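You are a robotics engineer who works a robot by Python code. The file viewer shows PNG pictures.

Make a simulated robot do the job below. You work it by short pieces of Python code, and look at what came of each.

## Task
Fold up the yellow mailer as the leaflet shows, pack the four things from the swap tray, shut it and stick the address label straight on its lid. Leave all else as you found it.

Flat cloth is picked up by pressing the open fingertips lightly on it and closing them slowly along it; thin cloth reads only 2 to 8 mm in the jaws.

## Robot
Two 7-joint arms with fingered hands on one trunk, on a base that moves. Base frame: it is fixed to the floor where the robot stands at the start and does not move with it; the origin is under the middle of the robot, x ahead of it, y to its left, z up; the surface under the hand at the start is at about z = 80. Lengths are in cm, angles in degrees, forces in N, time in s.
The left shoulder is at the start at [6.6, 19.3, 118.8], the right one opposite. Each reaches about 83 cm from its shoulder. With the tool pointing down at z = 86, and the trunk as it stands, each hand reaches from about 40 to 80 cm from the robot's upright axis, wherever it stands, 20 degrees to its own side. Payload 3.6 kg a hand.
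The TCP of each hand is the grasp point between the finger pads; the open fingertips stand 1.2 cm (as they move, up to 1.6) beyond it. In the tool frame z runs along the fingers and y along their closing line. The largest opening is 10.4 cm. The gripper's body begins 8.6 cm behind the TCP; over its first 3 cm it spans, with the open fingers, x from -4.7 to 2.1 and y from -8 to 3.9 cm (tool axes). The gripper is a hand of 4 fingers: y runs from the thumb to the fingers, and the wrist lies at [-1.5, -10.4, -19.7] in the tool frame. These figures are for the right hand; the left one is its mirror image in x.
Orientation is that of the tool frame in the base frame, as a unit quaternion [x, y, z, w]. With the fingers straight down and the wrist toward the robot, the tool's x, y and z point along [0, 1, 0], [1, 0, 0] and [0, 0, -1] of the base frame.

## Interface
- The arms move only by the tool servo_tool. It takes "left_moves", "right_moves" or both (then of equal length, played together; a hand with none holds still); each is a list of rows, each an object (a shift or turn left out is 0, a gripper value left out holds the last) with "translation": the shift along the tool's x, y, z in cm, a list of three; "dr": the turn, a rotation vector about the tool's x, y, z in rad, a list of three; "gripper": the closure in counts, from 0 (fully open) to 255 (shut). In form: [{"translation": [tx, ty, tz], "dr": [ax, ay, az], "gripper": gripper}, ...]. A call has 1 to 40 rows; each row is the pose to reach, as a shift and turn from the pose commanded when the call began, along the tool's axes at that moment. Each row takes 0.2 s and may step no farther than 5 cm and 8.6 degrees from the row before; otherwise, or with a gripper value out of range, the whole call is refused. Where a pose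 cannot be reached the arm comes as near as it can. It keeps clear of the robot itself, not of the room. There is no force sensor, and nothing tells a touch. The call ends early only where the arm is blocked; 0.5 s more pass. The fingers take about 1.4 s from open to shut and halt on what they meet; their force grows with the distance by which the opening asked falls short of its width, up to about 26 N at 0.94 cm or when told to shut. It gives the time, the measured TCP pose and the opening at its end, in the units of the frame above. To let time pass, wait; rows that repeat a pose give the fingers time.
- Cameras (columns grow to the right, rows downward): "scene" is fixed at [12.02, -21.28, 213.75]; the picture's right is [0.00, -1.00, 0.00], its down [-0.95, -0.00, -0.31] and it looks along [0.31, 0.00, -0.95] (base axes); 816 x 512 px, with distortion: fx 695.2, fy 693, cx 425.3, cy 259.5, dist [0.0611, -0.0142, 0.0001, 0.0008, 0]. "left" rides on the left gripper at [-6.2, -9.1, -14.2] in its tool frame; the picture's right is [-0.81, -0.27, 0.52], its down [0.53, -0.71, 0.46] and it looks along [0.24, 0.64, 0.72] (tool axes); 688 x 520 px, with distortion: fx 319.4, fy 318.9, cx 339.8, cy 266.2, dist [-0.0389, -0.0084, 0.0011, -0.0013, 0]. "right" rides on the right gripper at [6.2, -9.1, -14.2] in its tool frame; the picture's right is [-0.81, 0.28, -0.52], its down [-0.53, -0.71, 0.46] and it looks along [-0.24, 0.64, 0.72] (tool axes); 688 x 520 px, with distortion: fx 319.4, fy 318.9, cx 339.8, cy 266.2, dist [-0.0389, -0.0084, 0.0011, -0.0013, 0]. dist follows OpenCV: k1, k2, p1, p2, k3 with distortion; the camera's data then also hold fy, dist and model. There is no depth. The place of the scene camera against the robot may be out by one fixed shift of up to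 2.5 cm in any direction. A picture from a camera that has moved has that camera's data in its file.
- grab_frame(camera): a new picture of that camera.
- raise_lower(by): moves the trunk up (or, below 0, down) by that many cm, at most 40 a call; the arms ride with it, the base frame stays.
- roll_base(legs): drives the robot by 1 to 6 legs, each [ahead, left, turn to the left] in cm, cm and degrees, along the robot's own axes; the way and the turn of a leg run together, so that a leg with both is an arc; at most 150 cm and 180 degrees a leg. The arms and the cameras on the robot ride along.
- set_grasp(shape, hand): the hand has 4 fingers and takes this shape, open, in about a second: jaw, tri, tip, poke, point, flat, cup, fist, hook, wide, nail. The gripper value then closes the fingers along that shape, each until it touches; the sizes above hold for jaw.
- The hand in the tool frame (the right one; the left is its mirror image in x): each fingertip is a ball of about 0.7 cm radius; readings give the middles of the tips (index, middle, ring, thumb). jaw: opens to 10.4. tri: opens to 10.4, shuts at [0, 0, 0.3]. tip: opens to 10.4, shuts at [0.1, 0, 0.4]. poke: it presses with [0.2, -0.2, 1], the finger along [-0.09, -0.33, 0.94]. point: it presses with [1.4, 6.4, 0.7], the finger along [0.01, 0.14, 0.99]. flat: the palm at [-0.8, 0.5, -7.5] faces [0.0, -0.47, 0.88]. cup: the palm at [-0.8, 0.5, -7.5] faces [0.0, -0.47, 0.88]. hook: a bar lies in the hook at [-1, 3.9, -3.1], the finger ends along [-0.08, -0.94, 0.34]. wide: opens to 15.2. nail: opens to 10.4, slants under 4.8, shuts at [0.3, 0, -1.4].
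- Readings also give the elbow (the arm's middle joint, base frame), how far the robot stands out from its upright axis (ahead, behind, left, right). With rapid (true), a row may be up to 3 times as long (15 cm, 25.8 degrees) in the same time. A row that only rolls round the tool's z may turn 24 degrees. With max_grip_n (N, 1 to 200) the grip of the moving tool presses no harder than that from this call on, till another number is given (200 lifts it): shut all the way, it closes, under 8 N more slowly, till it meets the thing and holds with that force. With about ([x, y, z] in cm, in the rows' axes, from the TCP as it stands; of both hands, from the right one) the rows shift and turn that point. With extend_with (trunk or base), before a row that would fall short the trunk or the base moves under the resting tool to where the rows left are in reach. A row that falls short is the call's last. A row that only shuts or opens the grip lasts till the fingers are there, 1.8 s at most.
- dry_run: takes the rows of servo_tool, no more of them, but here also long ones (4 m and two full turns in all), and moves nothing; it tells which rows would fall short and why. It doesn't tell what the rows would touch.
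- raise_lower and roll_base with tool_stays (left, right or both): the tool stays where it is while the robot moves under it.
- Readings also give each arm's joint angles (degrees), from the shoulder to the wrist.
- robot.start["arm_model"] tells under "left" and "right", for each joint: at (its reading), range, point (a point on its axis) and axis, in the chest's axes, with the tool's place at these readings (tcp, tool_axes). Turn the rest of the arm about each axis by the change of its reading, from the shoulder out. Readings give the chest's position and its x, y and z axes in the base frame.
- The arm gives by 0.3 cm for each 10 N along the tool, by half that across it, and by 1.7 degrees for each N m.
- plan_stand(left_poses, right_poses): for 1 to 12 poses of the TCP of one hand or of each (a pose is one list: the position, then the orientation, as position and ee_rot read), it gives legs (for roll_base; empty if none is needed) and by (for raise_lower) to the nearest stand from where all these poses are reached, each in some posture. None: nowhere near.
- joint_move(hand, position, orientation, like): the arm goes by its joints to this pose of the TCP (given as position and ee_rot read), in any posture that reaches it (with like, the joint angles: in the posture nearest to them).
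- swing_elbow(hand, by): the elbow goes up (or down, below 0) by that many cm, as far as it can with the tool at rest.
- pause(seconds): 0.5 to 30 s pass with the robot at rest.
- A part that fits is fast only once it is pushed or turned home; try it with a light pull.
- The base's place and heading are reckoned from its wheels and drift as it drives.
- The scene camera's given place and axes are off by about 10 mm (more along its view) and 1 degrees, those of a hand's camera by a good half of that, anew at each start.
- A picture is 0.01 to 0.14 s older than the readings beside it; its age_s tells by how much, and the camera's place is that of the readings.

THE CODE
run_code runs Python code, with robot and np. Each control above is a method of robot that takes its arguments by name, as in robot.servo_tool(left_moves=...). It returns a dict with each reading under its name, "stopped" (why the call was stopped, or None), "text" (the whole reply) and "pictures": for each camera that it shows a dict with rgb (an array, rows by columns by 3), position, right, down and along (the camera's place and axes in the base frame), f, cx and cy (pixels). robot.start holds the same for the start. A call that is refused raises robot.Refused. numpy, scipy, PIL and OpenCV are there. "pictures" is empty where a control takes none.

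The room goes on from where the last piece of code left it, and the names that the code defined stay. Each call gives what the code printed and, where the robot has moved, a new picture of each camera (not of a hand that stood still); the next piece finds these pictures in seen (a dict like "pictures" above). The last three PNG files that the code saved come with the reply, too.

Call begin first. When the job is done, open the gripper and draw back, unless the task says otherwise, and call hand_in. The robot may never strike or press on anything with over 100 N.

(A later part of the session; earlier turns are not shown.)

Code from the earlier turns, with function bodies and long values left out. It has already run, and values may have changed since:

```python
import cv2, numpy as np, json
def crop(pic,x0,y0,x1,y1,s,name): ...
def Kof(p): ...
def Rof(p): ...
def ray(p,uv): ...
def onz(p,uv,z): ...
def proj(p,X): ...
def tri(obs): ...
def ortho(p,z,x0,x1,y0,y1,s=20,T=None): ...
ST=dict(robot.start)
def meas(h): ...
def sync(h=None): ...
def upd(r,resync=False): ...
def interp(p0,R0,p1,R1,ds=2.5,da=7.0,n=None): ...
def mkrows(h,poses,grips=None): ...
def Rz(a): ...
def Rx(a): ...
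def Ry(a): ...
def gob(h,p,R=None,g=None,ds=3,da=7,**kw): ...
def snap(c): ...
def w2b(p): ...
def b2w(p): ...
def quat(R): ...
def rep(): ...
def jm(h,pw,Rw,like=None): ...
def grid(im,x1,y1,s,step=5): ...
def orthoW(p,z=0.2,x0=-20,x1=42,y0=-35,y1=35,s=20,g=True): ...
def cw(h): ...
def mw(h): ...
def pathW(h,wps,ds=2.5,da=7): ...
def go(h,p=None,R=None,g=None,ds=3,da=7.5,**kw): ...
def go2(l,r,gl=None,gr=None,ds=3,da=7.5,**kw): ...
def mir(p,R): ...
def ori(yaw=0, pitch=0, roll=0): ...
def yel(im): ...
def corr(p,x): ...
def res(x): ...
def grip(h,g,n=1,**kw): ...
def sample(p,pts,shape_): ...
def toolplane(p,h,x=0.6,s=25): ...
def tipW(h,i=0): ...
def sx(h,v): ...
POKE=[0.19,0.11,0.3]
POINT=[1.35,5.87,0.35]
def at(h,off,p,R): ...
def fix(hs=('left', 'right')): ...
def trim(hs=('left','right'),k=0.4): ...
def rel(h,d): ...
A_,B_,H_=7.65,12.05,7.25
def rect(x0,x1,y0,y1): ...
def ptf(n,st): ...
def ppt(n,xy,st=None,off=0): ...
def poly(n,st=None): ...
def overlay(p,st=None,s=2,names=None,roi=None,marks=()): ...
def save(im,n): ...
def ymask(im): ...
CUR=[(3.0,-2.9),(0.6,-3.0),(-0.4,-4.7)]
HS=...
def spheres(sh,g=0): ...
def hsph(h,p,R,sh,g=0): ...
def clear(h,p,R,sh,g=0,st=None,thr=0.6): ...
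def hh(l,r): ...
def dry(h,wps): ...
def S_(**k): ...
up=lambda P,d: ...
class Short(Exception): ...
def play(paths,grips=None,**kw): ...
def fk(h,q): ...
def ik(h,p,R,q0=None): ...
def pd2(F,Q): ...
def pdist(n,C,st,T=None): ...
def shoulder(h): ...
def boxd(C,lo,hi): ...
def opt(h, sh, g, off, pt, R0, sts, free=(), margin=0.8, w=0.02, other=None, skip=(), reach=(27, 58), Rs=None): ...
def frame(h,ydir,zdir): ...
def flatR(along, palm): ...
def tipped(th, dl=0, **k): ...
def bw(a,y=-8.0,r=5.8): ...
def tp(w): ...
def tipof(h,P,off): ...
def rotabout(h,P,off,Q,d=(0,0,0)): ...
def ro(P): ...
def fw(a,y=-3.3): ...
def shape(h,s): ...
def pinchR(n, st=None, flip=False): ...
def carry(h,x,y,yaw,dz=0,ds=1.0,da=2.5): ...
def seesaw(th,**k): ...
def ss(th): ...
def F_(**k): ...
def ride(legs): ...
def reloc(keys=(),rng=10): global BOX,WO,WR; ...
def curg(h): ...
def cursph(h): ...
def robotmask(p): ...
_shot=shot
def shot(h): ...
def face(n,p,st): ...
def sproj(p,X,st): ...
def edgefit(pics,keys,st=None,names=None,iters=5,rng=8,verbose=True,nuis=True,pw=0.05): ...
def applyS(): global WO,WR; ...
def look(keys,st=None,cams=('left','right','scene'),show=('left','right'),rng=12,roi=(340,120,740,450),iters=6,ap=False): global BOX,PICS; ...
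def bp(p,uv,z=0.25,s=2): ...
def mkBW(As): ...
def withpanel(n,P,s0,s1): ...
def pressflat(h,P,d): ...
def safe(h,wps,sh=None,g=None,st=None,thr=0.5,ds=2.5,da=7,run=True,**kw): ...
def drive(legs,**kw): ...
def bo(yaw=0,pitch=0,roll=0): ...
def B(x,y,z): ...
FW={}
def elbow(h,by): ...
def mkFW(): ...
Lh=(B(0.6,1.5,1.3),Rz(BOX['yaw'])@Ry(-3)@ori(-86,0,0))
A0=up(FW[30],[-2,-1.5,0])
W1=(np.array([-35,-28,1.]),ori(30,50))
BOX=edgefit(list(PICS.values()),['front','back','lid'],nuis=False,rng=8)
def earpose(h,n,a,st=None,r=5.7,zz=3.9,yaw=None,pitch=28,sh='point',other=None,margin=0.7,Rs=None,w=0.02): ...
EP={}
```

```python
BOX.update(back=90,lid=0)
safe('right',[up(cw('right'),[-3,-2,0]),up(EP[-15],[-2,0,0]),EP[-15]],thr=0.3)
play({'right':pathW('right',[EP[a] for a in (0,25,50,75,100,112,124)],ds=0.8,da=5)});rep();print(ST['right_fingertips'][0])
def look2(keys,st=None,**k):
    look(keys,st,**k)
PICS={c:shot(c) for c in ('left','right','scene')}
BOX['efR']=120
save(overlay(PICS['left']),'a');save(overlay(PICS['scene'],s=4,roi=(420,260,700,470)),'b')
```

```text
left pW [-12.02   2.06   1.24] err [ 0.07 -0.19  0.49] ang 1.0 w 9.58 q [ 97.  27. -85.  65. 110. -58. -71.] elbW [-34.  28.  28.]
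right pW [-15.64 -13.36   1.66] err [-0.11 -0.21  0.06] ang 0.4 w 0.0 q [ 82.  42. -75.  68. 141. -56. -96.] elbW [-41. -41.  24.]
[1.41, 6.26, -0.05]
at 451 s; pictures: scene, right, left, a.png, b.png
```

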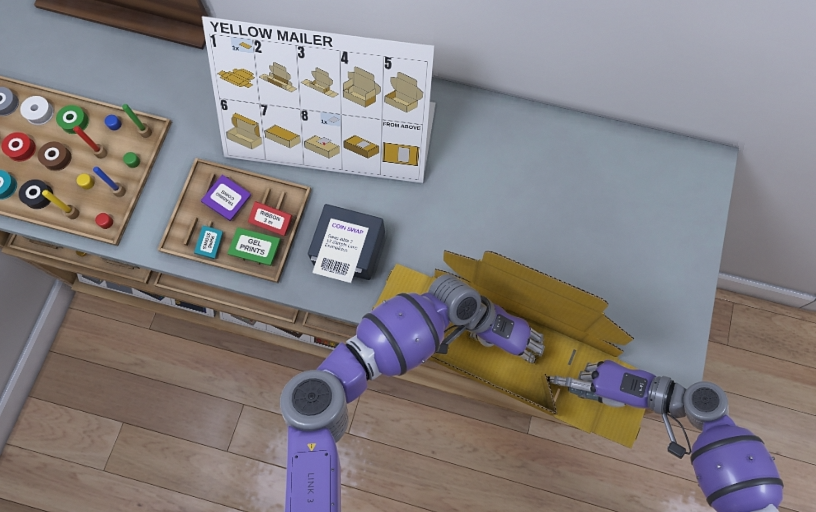

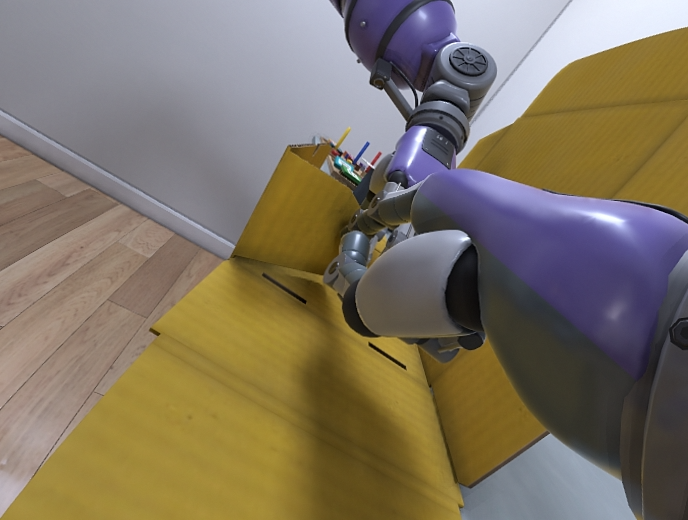

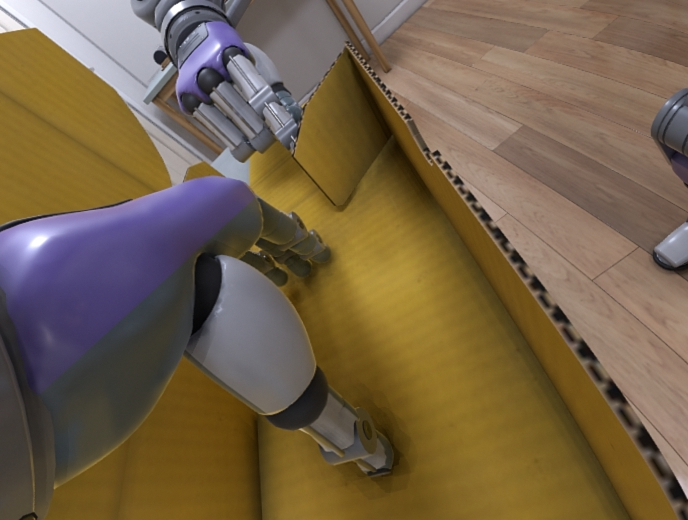

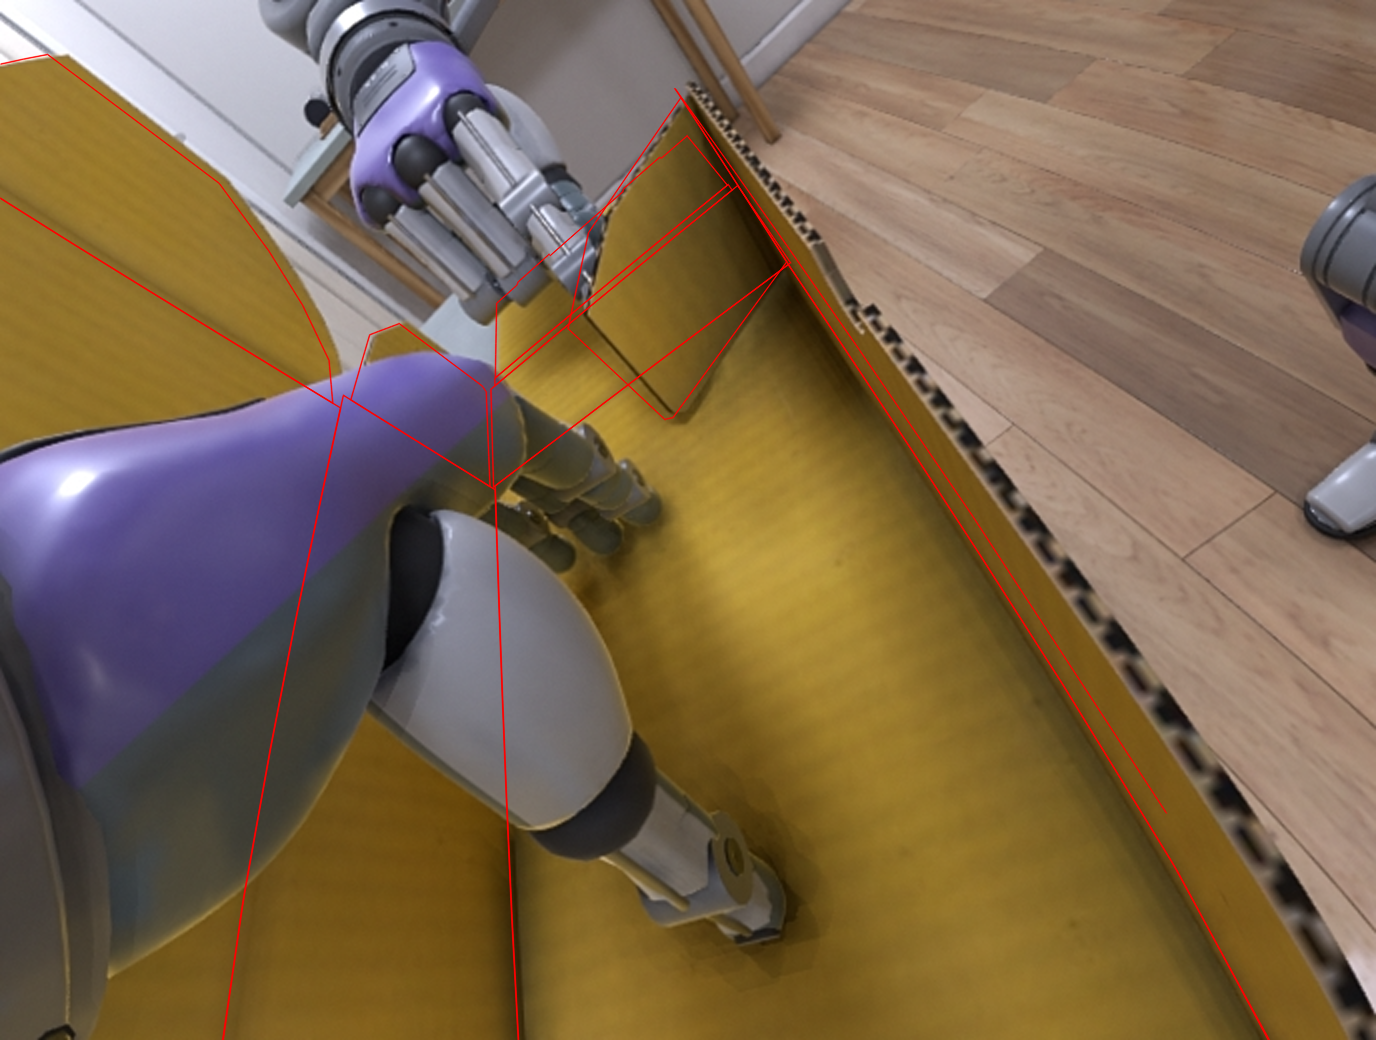

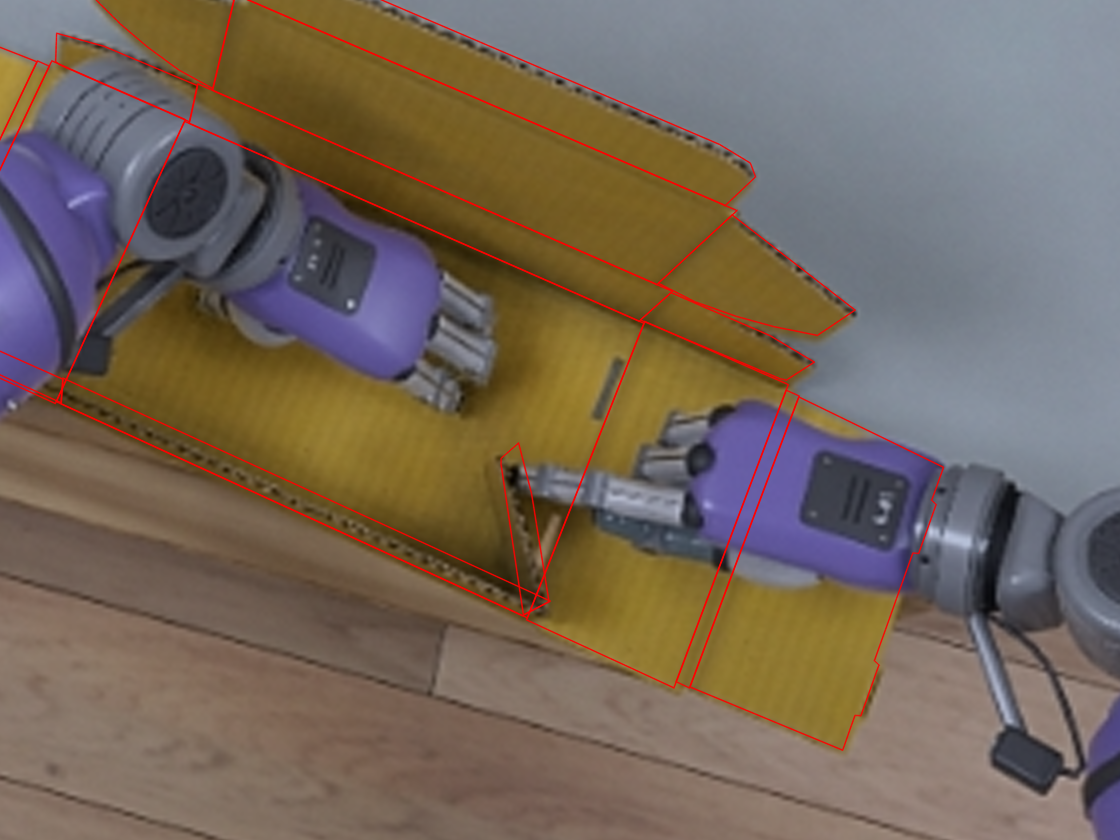

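```python
POINT=[1.35,6.3,0.03]
HS['point',0]=([(5.3,-3.9),(6.1,-1.4),(6.3,.03)],CUR,HS['point',0][2])
play({'right':pathW('right',[EP[100],(EP[100][0]+Rz(BOX['yaw'])@[0,-5,1.5],EP[100][1])],ds=1,da=5)});trim('right')
PICS={c:shot(c) for c in ('left','right','scene')}
BOX['efR']=90
save(overlay(PICS['left']),'a');save(overlay(PICS['scene'],s=4,roi=(420,260,700,470)),'b');save(overlay(PICS['right']),'c')
```

```text
at 457 s; pictures: scene, right, left, a.png, b.png, c.png
```

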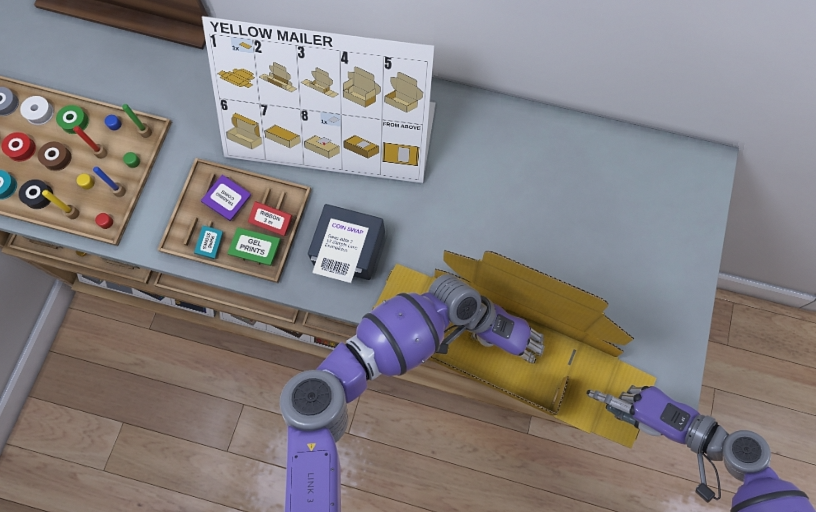

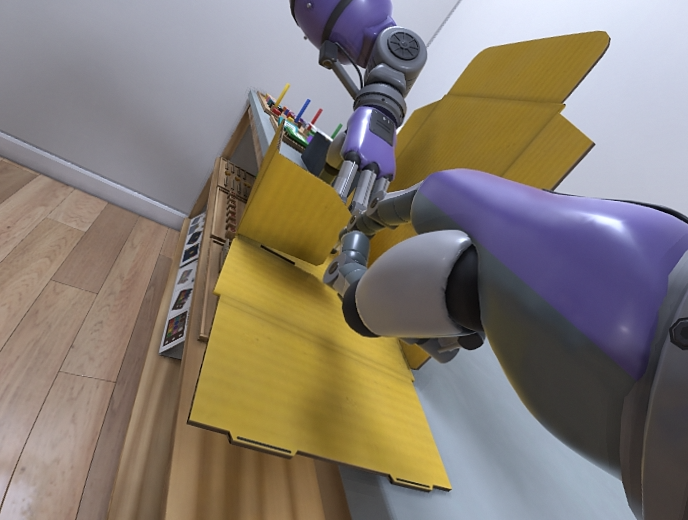

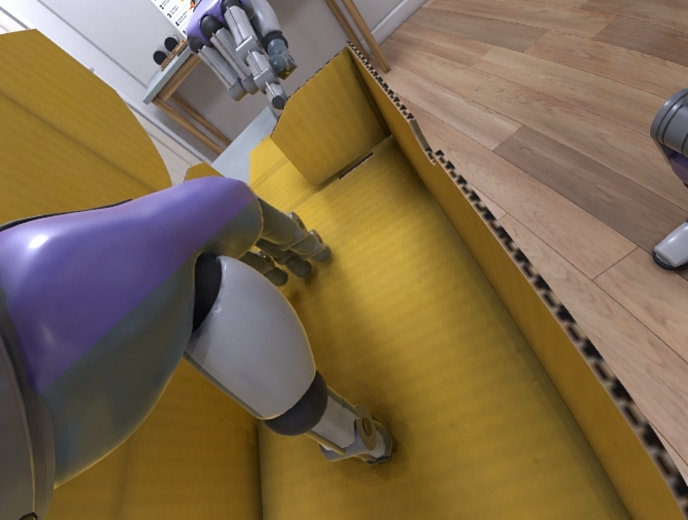

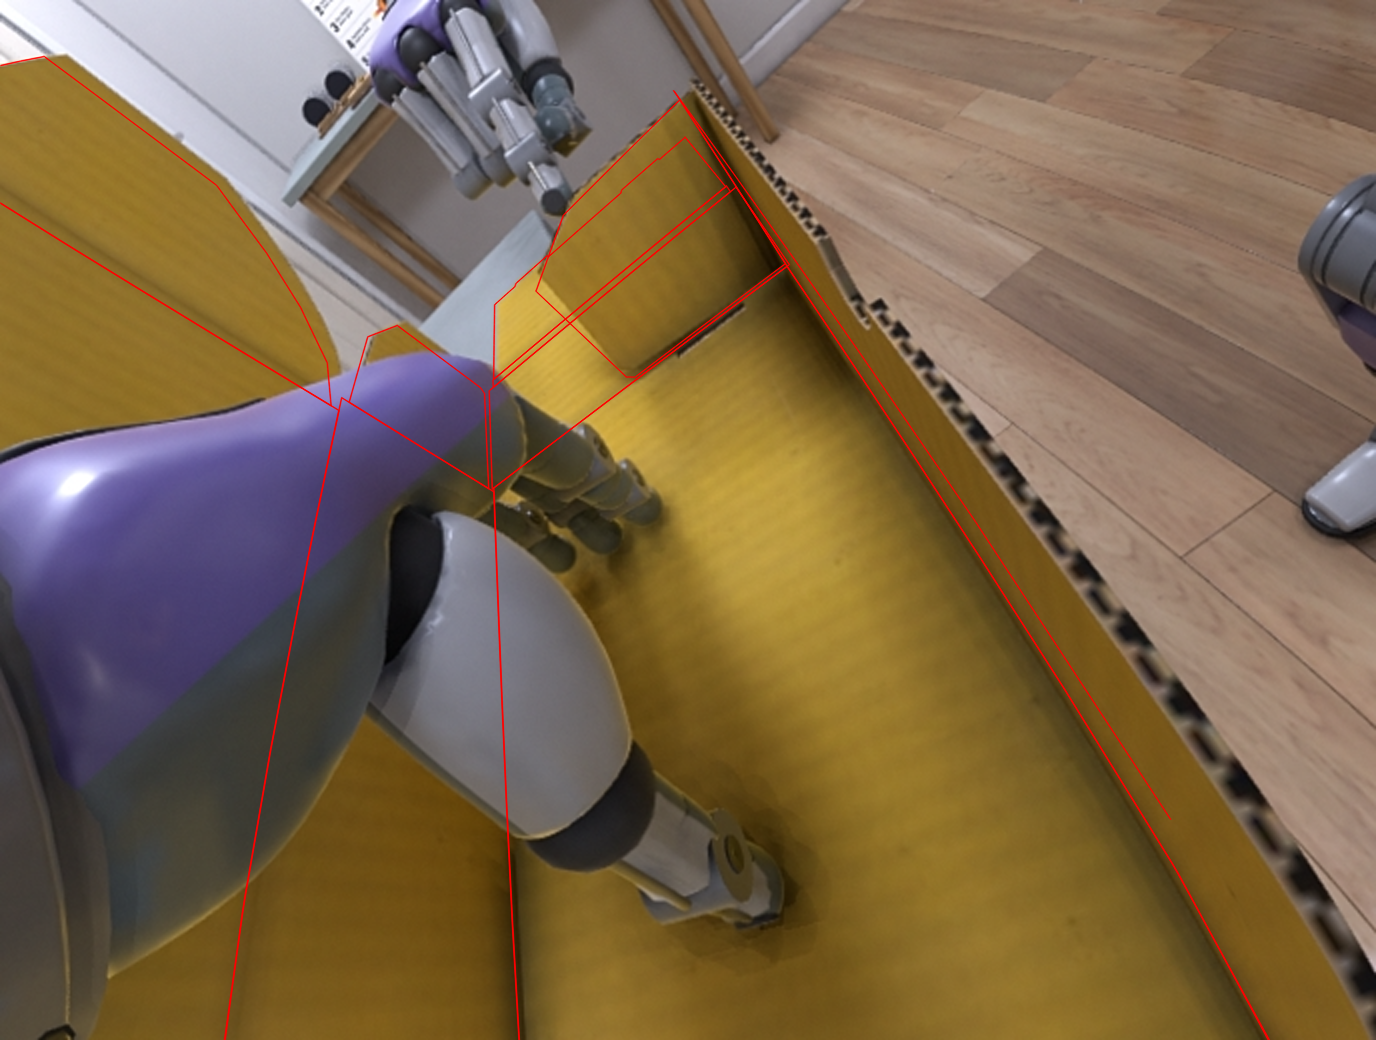

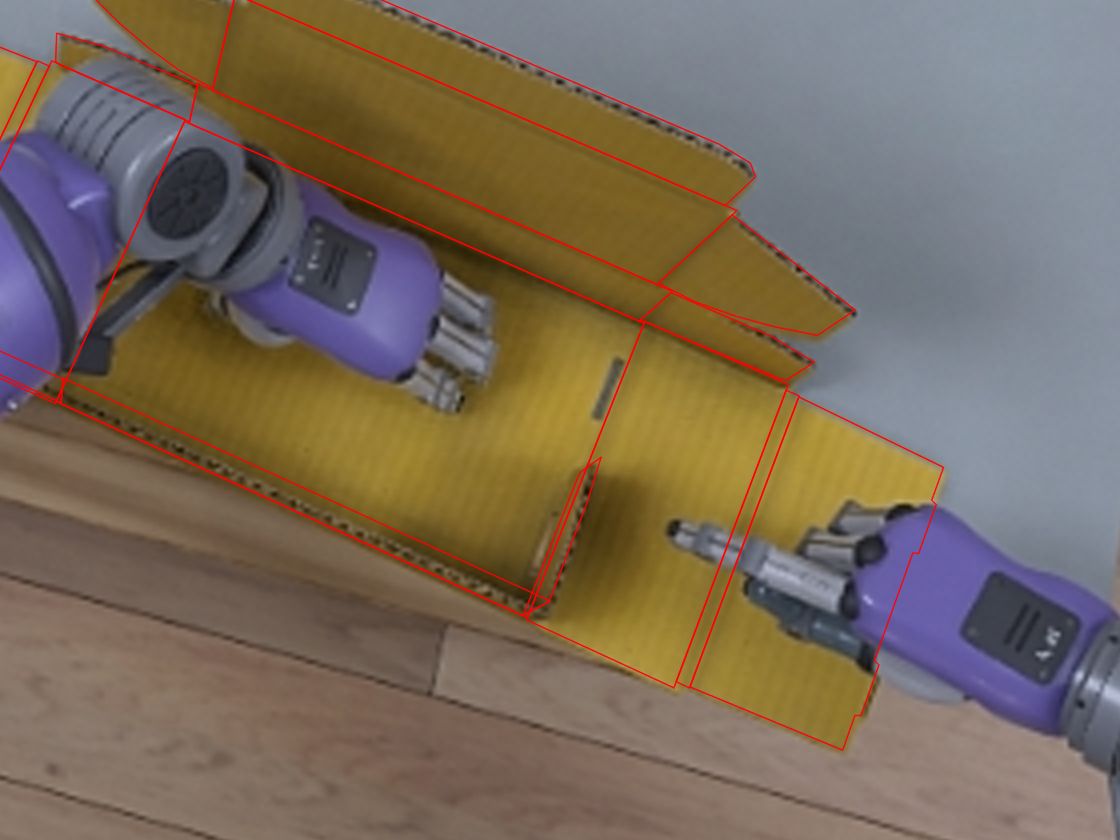

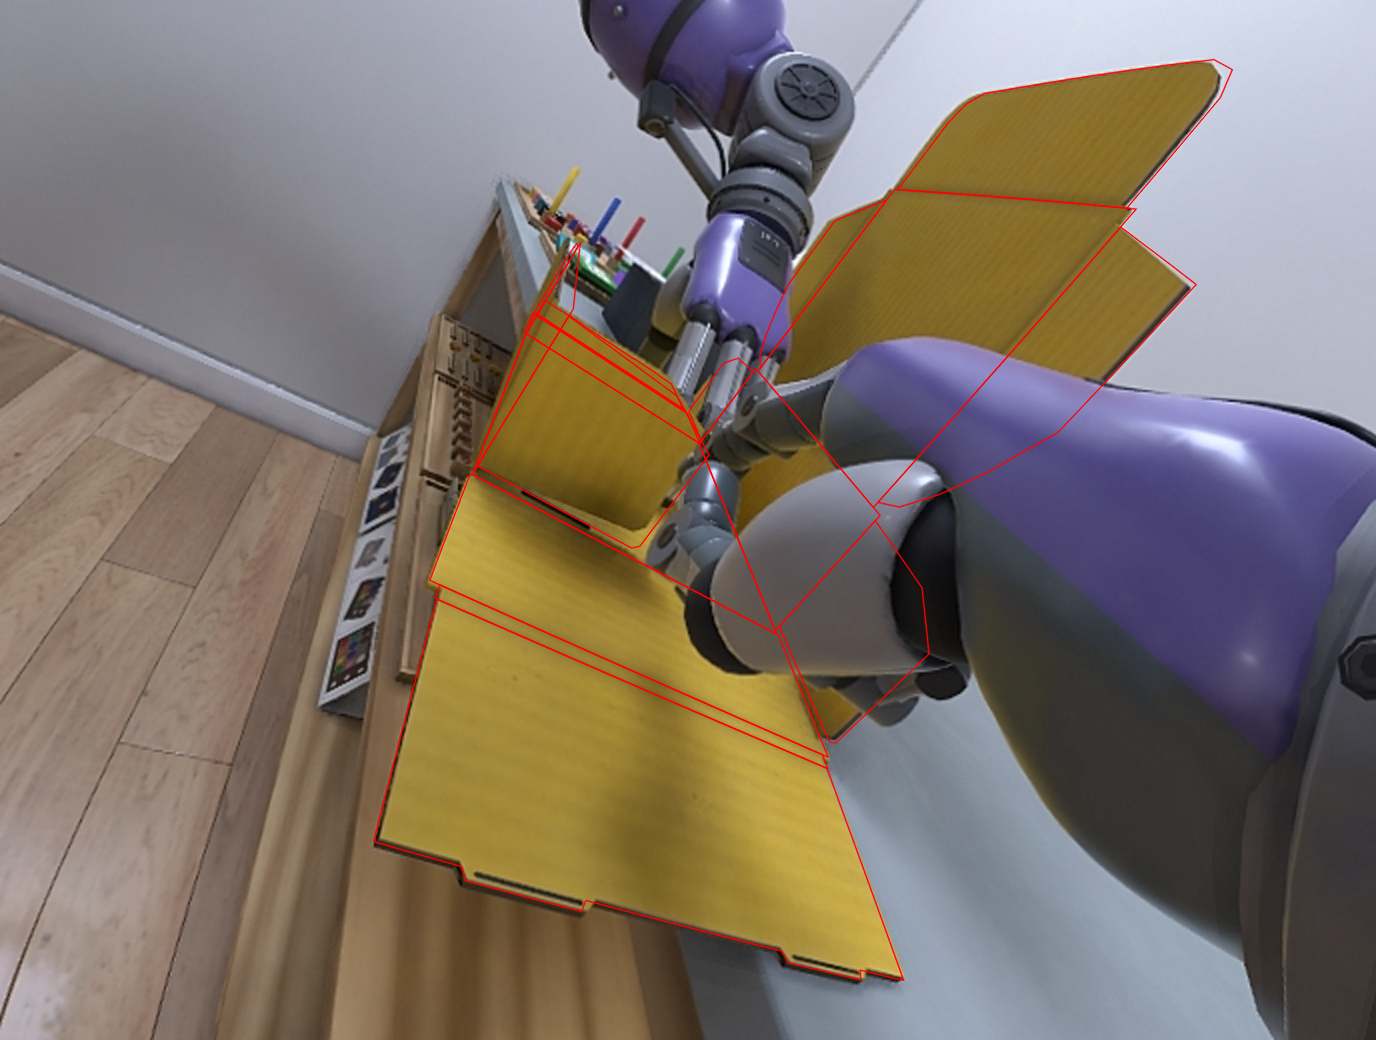

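```python
BOX.update(efR=92,front=86.5,lid=1.5)
safe('right',[(B(-3,-27,9),bo(70,20))])
go('left',*up(cw('left'),[0,0,1.5]),ds=0.5)
drive([[11,0,0]],tool_stays='both')
look(['x','y','yaw','back','lid','front'],show=('right',),ap=True);rep()
Lh=(B(0.4,2.0,1.3),Rz(BOX['yaw'])@Ry(-5)@ori(-84,0,0))
def mkear(h,n,As,yaws,**k):
    E={}
    for a in As:
        P,s=earpose(h,n,a,yaw=np.interp(a,[0,124],yaws),**k);E[a]=P
        print(a,P[0],ik(h,*P)[:2],clear(h,*P,'point',0,s))
    return E
EP=mkear('right','ebR',(-14,0,25,50,75,100,112,122),[88,80],other=hsph('left',*Lh,'jaw',0))
```

```text
[] chestW [-52.48  -2.61  38.48] heading 0.0
{'x': -12.54, 'y': 1.2, 'yaw': -9.34, 'back': 87.27, 'lid': 3.13, 'front': 88.29, 'sx': -0.39, 'sy': -0.19, 'syaw': 0.0} n 640 med 0.7
left pW [-12.49   2.34   2.27] err [0. 0. 0.] ang 0.0 w 9.71 q [ 98.  43. -92. 100.  98. -47. -49.] elbW [-28.  35.  29.]
right pW [-19.93 -24.84   9.13] err [0. 0. 0.] ang 0.0 w 9.61 q [ 73.  91. -75. 125. 135. -23. -74.] elbW [-49. -53.  36.]
-14 [ -5.58 -23.25   1.01] (array([  77.,   52.,  -69.,   67.,  145.,  -60., -100.]), 0.0) []
0 [ -6.78 -23.3    0.9 ] (array([ 81.,  47., -72.,  57., 145., -72., -98.]), 0.0) ['ebR:idxT 0.0']
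25 [ -9.56 -22.83   1.19] (array([ 72.,  60., -69.,  81., 146., -52., -99.]), 0.0) ['ebR:idxT 0.0']
50 [-11.67 -21.28   1.3 ] (array([ 69.,  63., -69.,  90., 146., -45., -98.]), 0.0) ['ebR:idxT 0.0']
75 [-12.95 -19.05   1.37] (array([ 67.,  65., -69.,  96., 144., -38., -95.]), 0.0) ['ebR:idxT 0.0']
100 [-13.19 -16.54   1.39] (array([ 68.,  63., -71., 100., 141., -32., -91.]), 0.0) ['ebR:idxT 0.0']
112 [-12.91 -15.38   1.38] (array([ 69.,  62., -72., 101., 139., -29., -88.]), 0.0) ['ebR:idxT 0.0']
122 [-12.51 -14.49   1.37] (array([ 70.,  61., -73., 101., 137., -27., -86.]), 0.0) ['ebR:idxT 0.0']
at 466 s; pictures: scene, right, left, a.png
```

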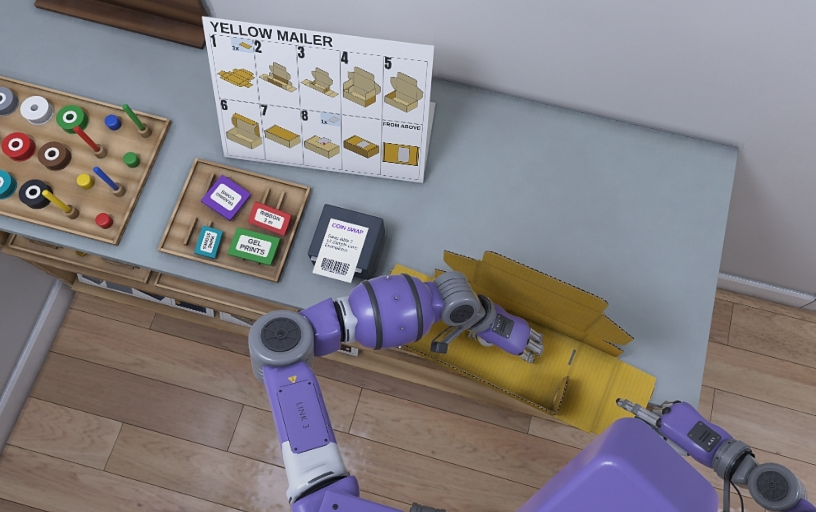

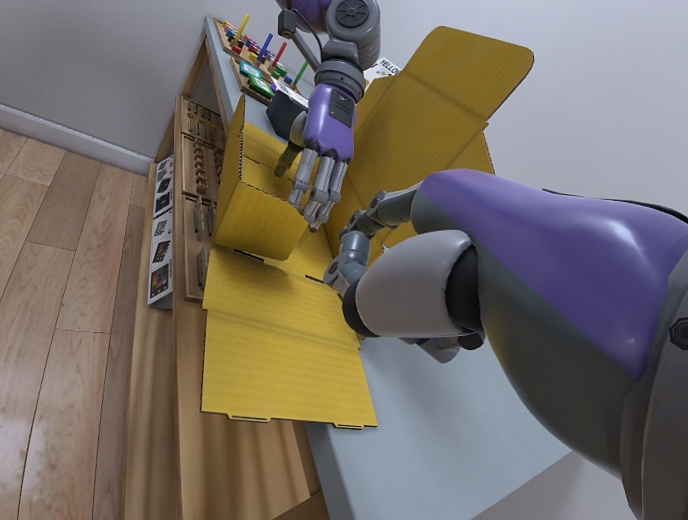

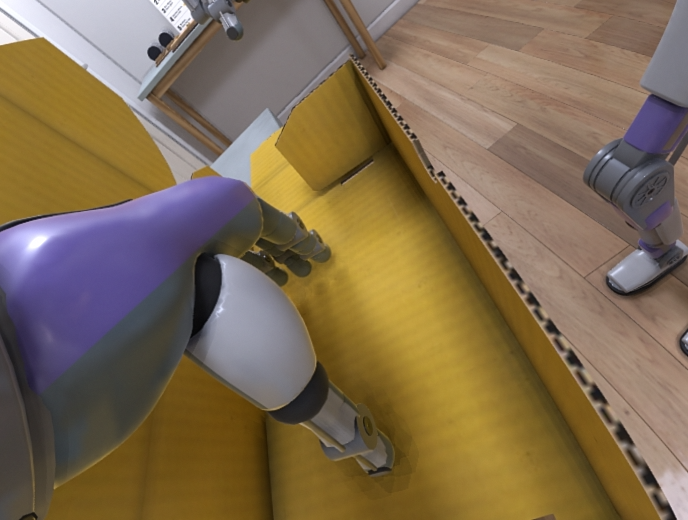

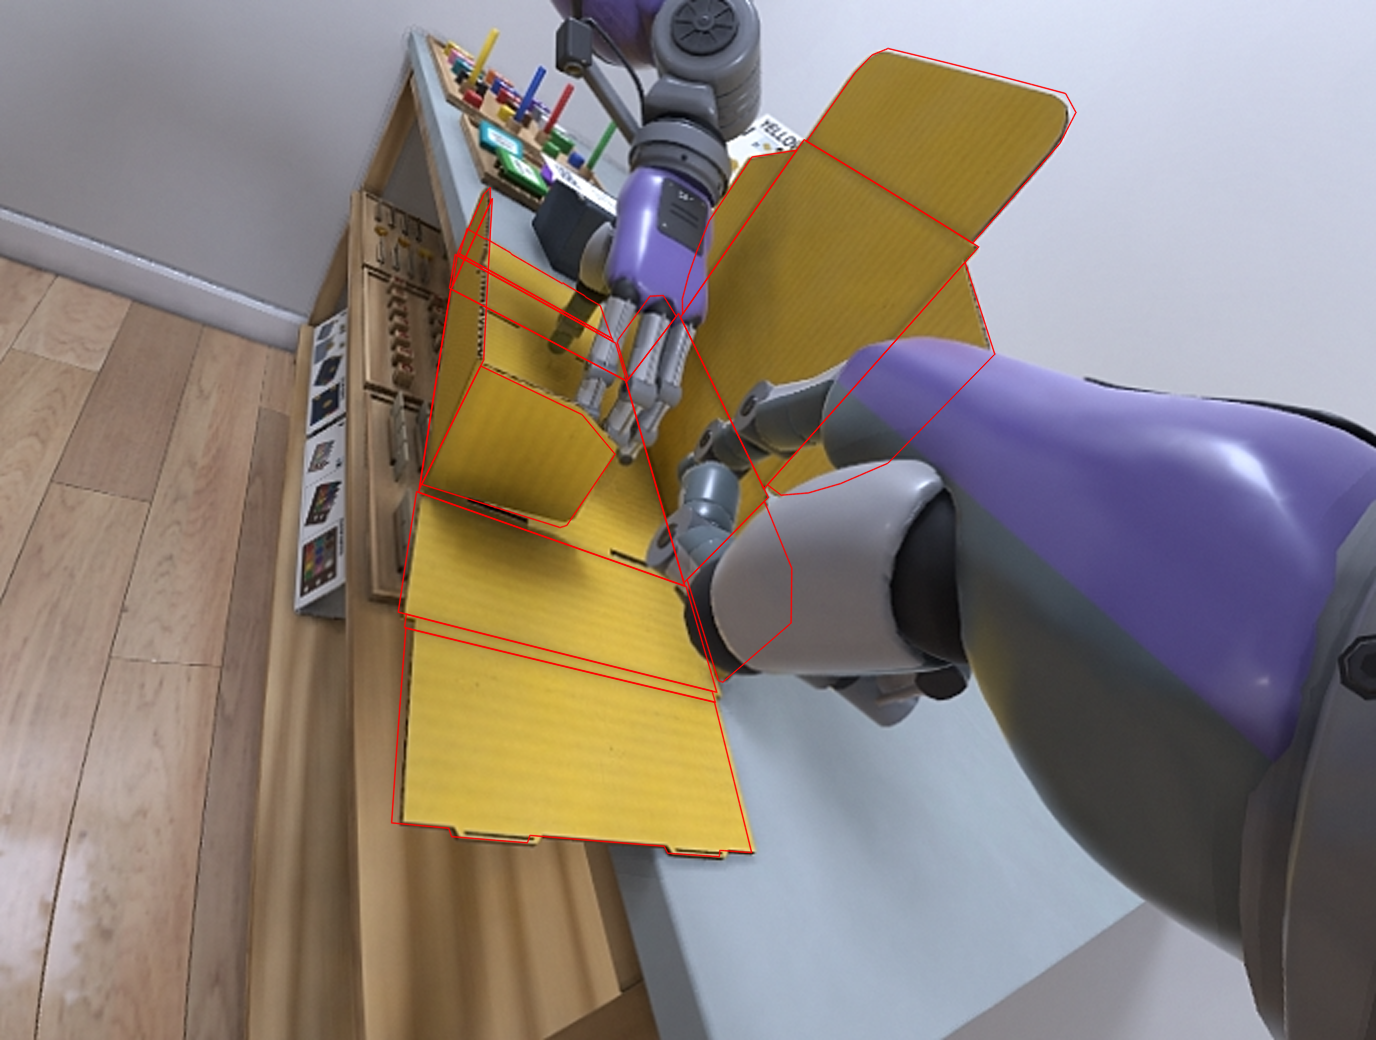

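```python
import inspect
rep()
print(BOX)
```

```text
left pW [-12.49   2.34   2.27] err [0. 0. 0.] ang 0.0 w 9.71 q [ 98.  43. -92. 100.  98. -47. -49.] elbW [-28.  35.  29.]
right pW [-19.93 -24.84   9.13] err [0. 0. 0.] ang 0.0 w 9.61 q [ 73.  91. -75. 125. 135. -23. -74.] elbW [-49. -53.  36.]
{'x': np.float64(-12.93), 'y': np.float64(1.01), 'yaw': -9.34, 'front': 88.29, 'back': 87.27, 'wR': 9.18, 'z': 0, 'pitch': 0, 'lid': 3.13, 'roll': 0, 'sx': 0.0, 'sy': 0.0, 'syaw': 0.0, 'ebR': -0.98, 'wL': 0.22, 'efR': 92}
at 466 s; pictures: none, as the robot has not moved
```

```python
print({k:(np.round(v[0],1)) for k,v in EP.items()})
print(Lh[0])
safe('left',[up(Lh,[0,0,1.0]),Lh],thr=-0.2)
go('left',*up(Lh,[0,0,-0.55]),ds=0.4)
rep()
P0=EP[-14]
safe('right',[up(P0,[0,-5,1]),P0],run=False)
```

```text
{-14: array([ -5.6, -23.3,   1. ]), 0: array([ -6.8, -23.3,   0.9]), 25: array([ -9.6, -22.8,   1.2]), 50: array([-11.7, -21.3,   1.3]), 75: array([-13. , -19. ,   1.4]), 100: array([-13.2, -16.5,   1.4]), 112: array([-12.9, -15.4,   1.4]), 122: array([-12.5, -14.5,   1.4])}
[-12.21   2.92   1.3 ]
left pW [-12.22   2.85   1.33] err [-0.01 -0.06  0.58] ang 0.5 w 9.67 q [ 96.  44. -92. 100.  96. -44. -49.] elbW [-29.  36.  28.]
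right pW [-19.98 -24.91   9.08] err [-0.05 -0.07 -0.05] ang 0.2 w 9.61 q [ 73.  91. -75. 125. 135. -23. -74.] elbW [-49. -53.  37.]
at 471 s; pictures: scene, left
```

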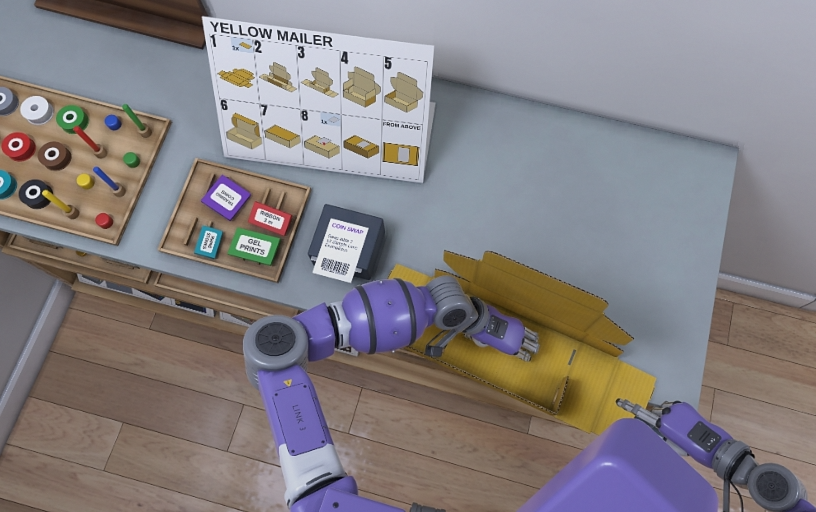

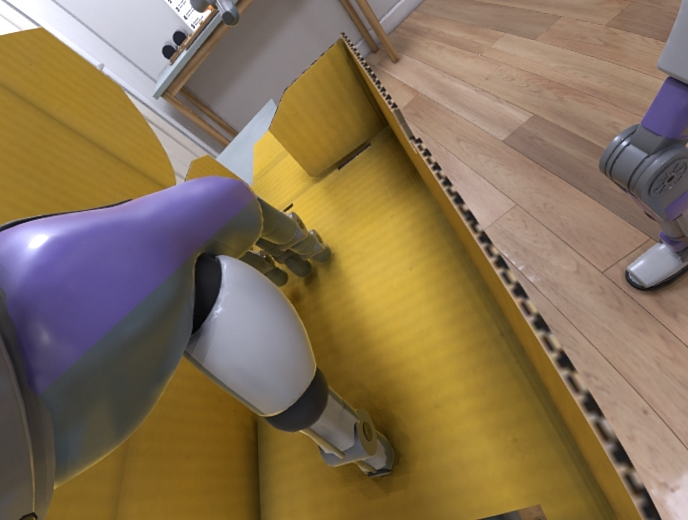

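```python
P0=EP[-14]
safe('right',[up(P0,[0,-5,1]),P0])
rep()
PICS={c:shot(c) for c in ('left','right','scene')}
save(overlay(PICS['right']),'a');save(overlay(_shot('scene'),s=3,roi=(340,200,740,480)),'b')
```

```text
left pW [-12.2    2.83   1.38] err [ 0.01 -0.09  0.63] ang 0.5 w 9.17 q [ 96.  44. -92. 101.  96. -44. -49.] elbW [-29.  36.  28.]
right pW [ -5.71 -23.39   0.95] err [-0.08 -0.09 -0.04] ang 0.1 w 9.61 q [ 74.  52. -64.  67. 141. -62. -99.] elbW [-34. -45.  24.]
at 478 s; pictures: scene, right, a.png, b.png
```

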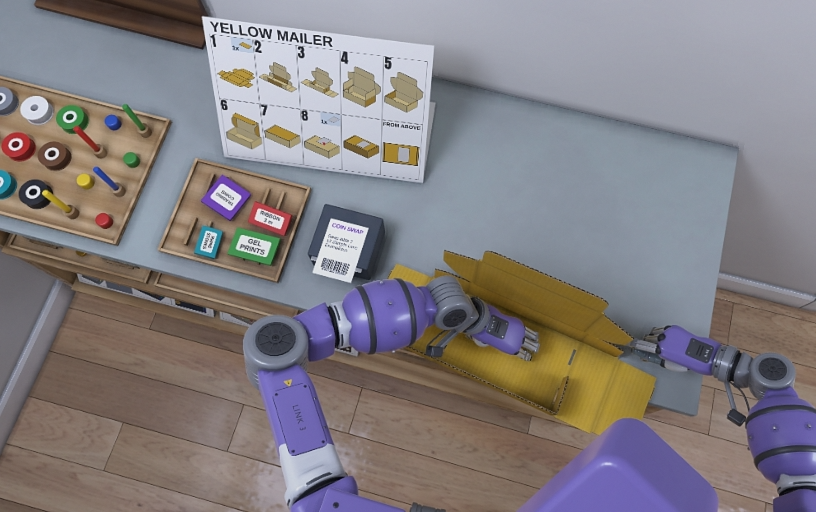

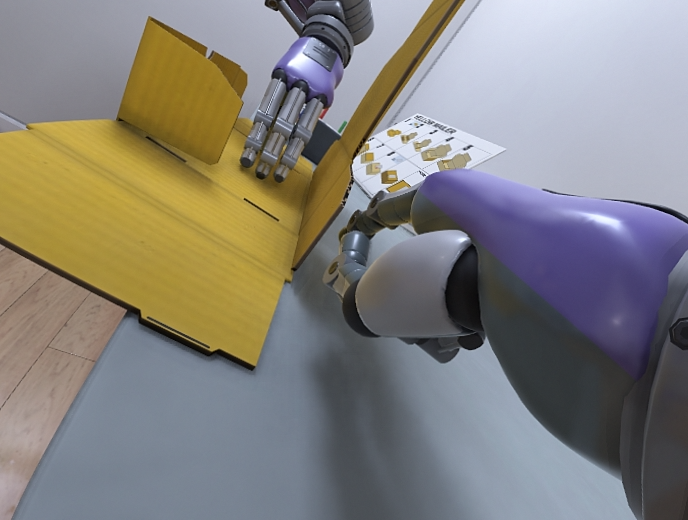

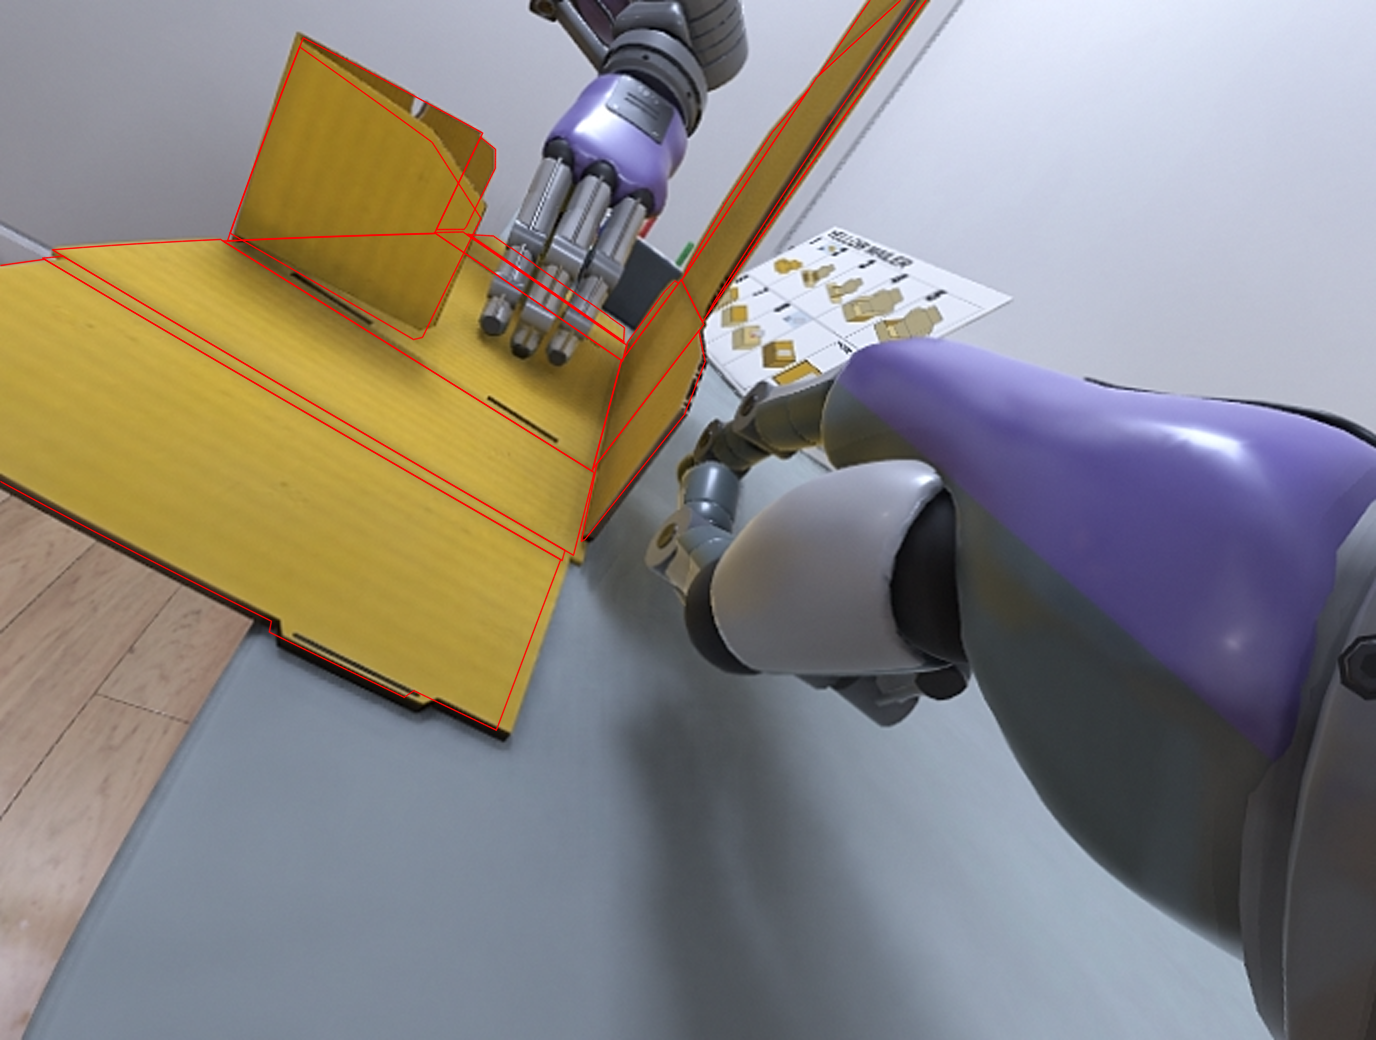

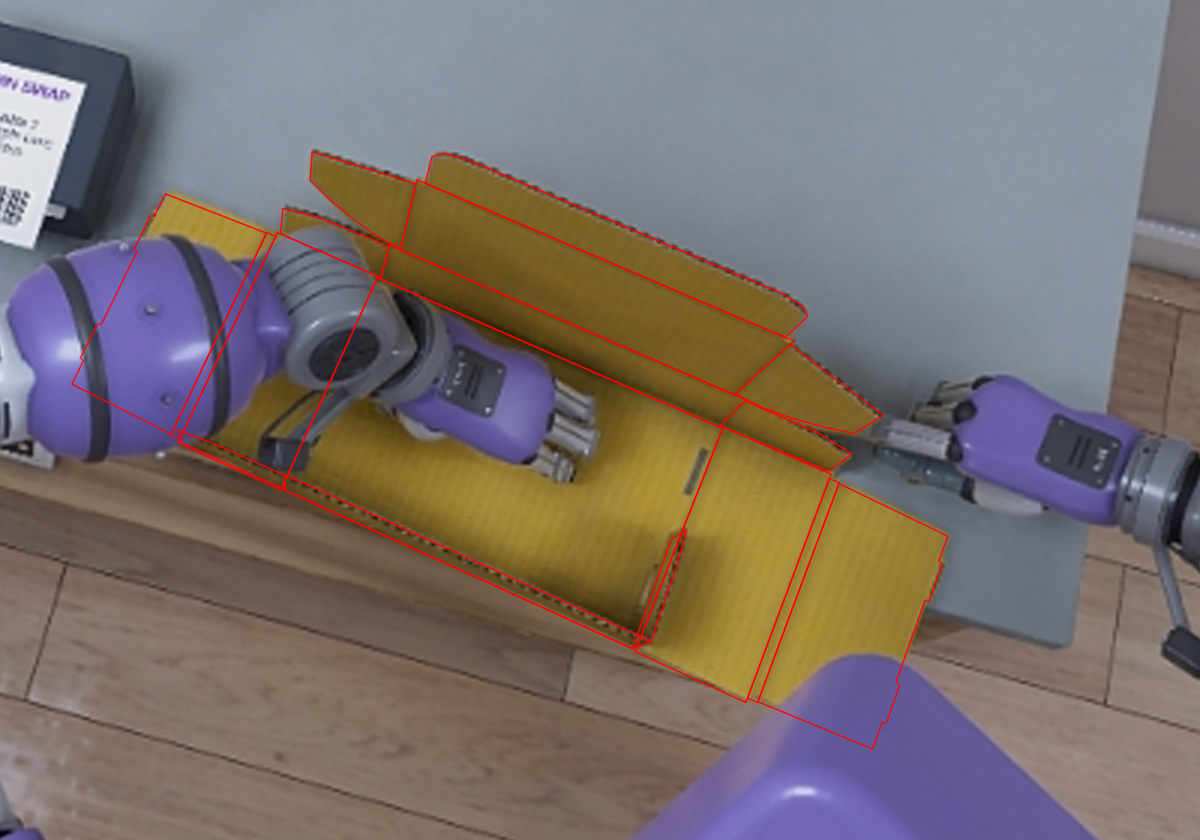

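```python
play({'right':pathW('right',[EP[a] for a in (0,25,50,75)],0.8,6)})
rep()
look(['x','y','yaw','back','lid','ebR'],st=S_(ebR=75),show=('right','left'))
print(BOX)
```

```text
left pW [-12.19   2.82   1.38] err [ 0.02 -0.1   0.63] ang 0.5 w 9.17 q [ 96.  44. -92. 101.  96. -44. -49.] elbW [-29.  36.  28.]
right pW [-13.02 -18.95   1.31] err [-0.07  0.1  -0.06] ang 0.3 w 9.61 q [ 64.  64. -64.  96. 141. -39. -93.] elbW [-41. -49.  25.]
{'x': -12.99, 'y': 0.91, 'yaw': -9.41, 'back': 90.41, 'lid': 1.01, 'ebR': 44.1, 'sx': 0.15, 'sy': 0.02, 'syaw': -0.08} n 534 med 0.56
{'x': -12.99, 'y': 0.91, 'yaw': -9.41, 'front': 88.29, 'back': 90.41, 'wR': 9.18, 'z': 0, 'pitch': 0, 'lid': 1.01, 'roll': 0, 'sx': 0.15, 'sy': 0.02, 'syaw': -0.08, 'ebR': 44.1, 'wL': 0.22, 'efR': 92}
at 484 s; pictures: scene, right, a.png, b.png
```

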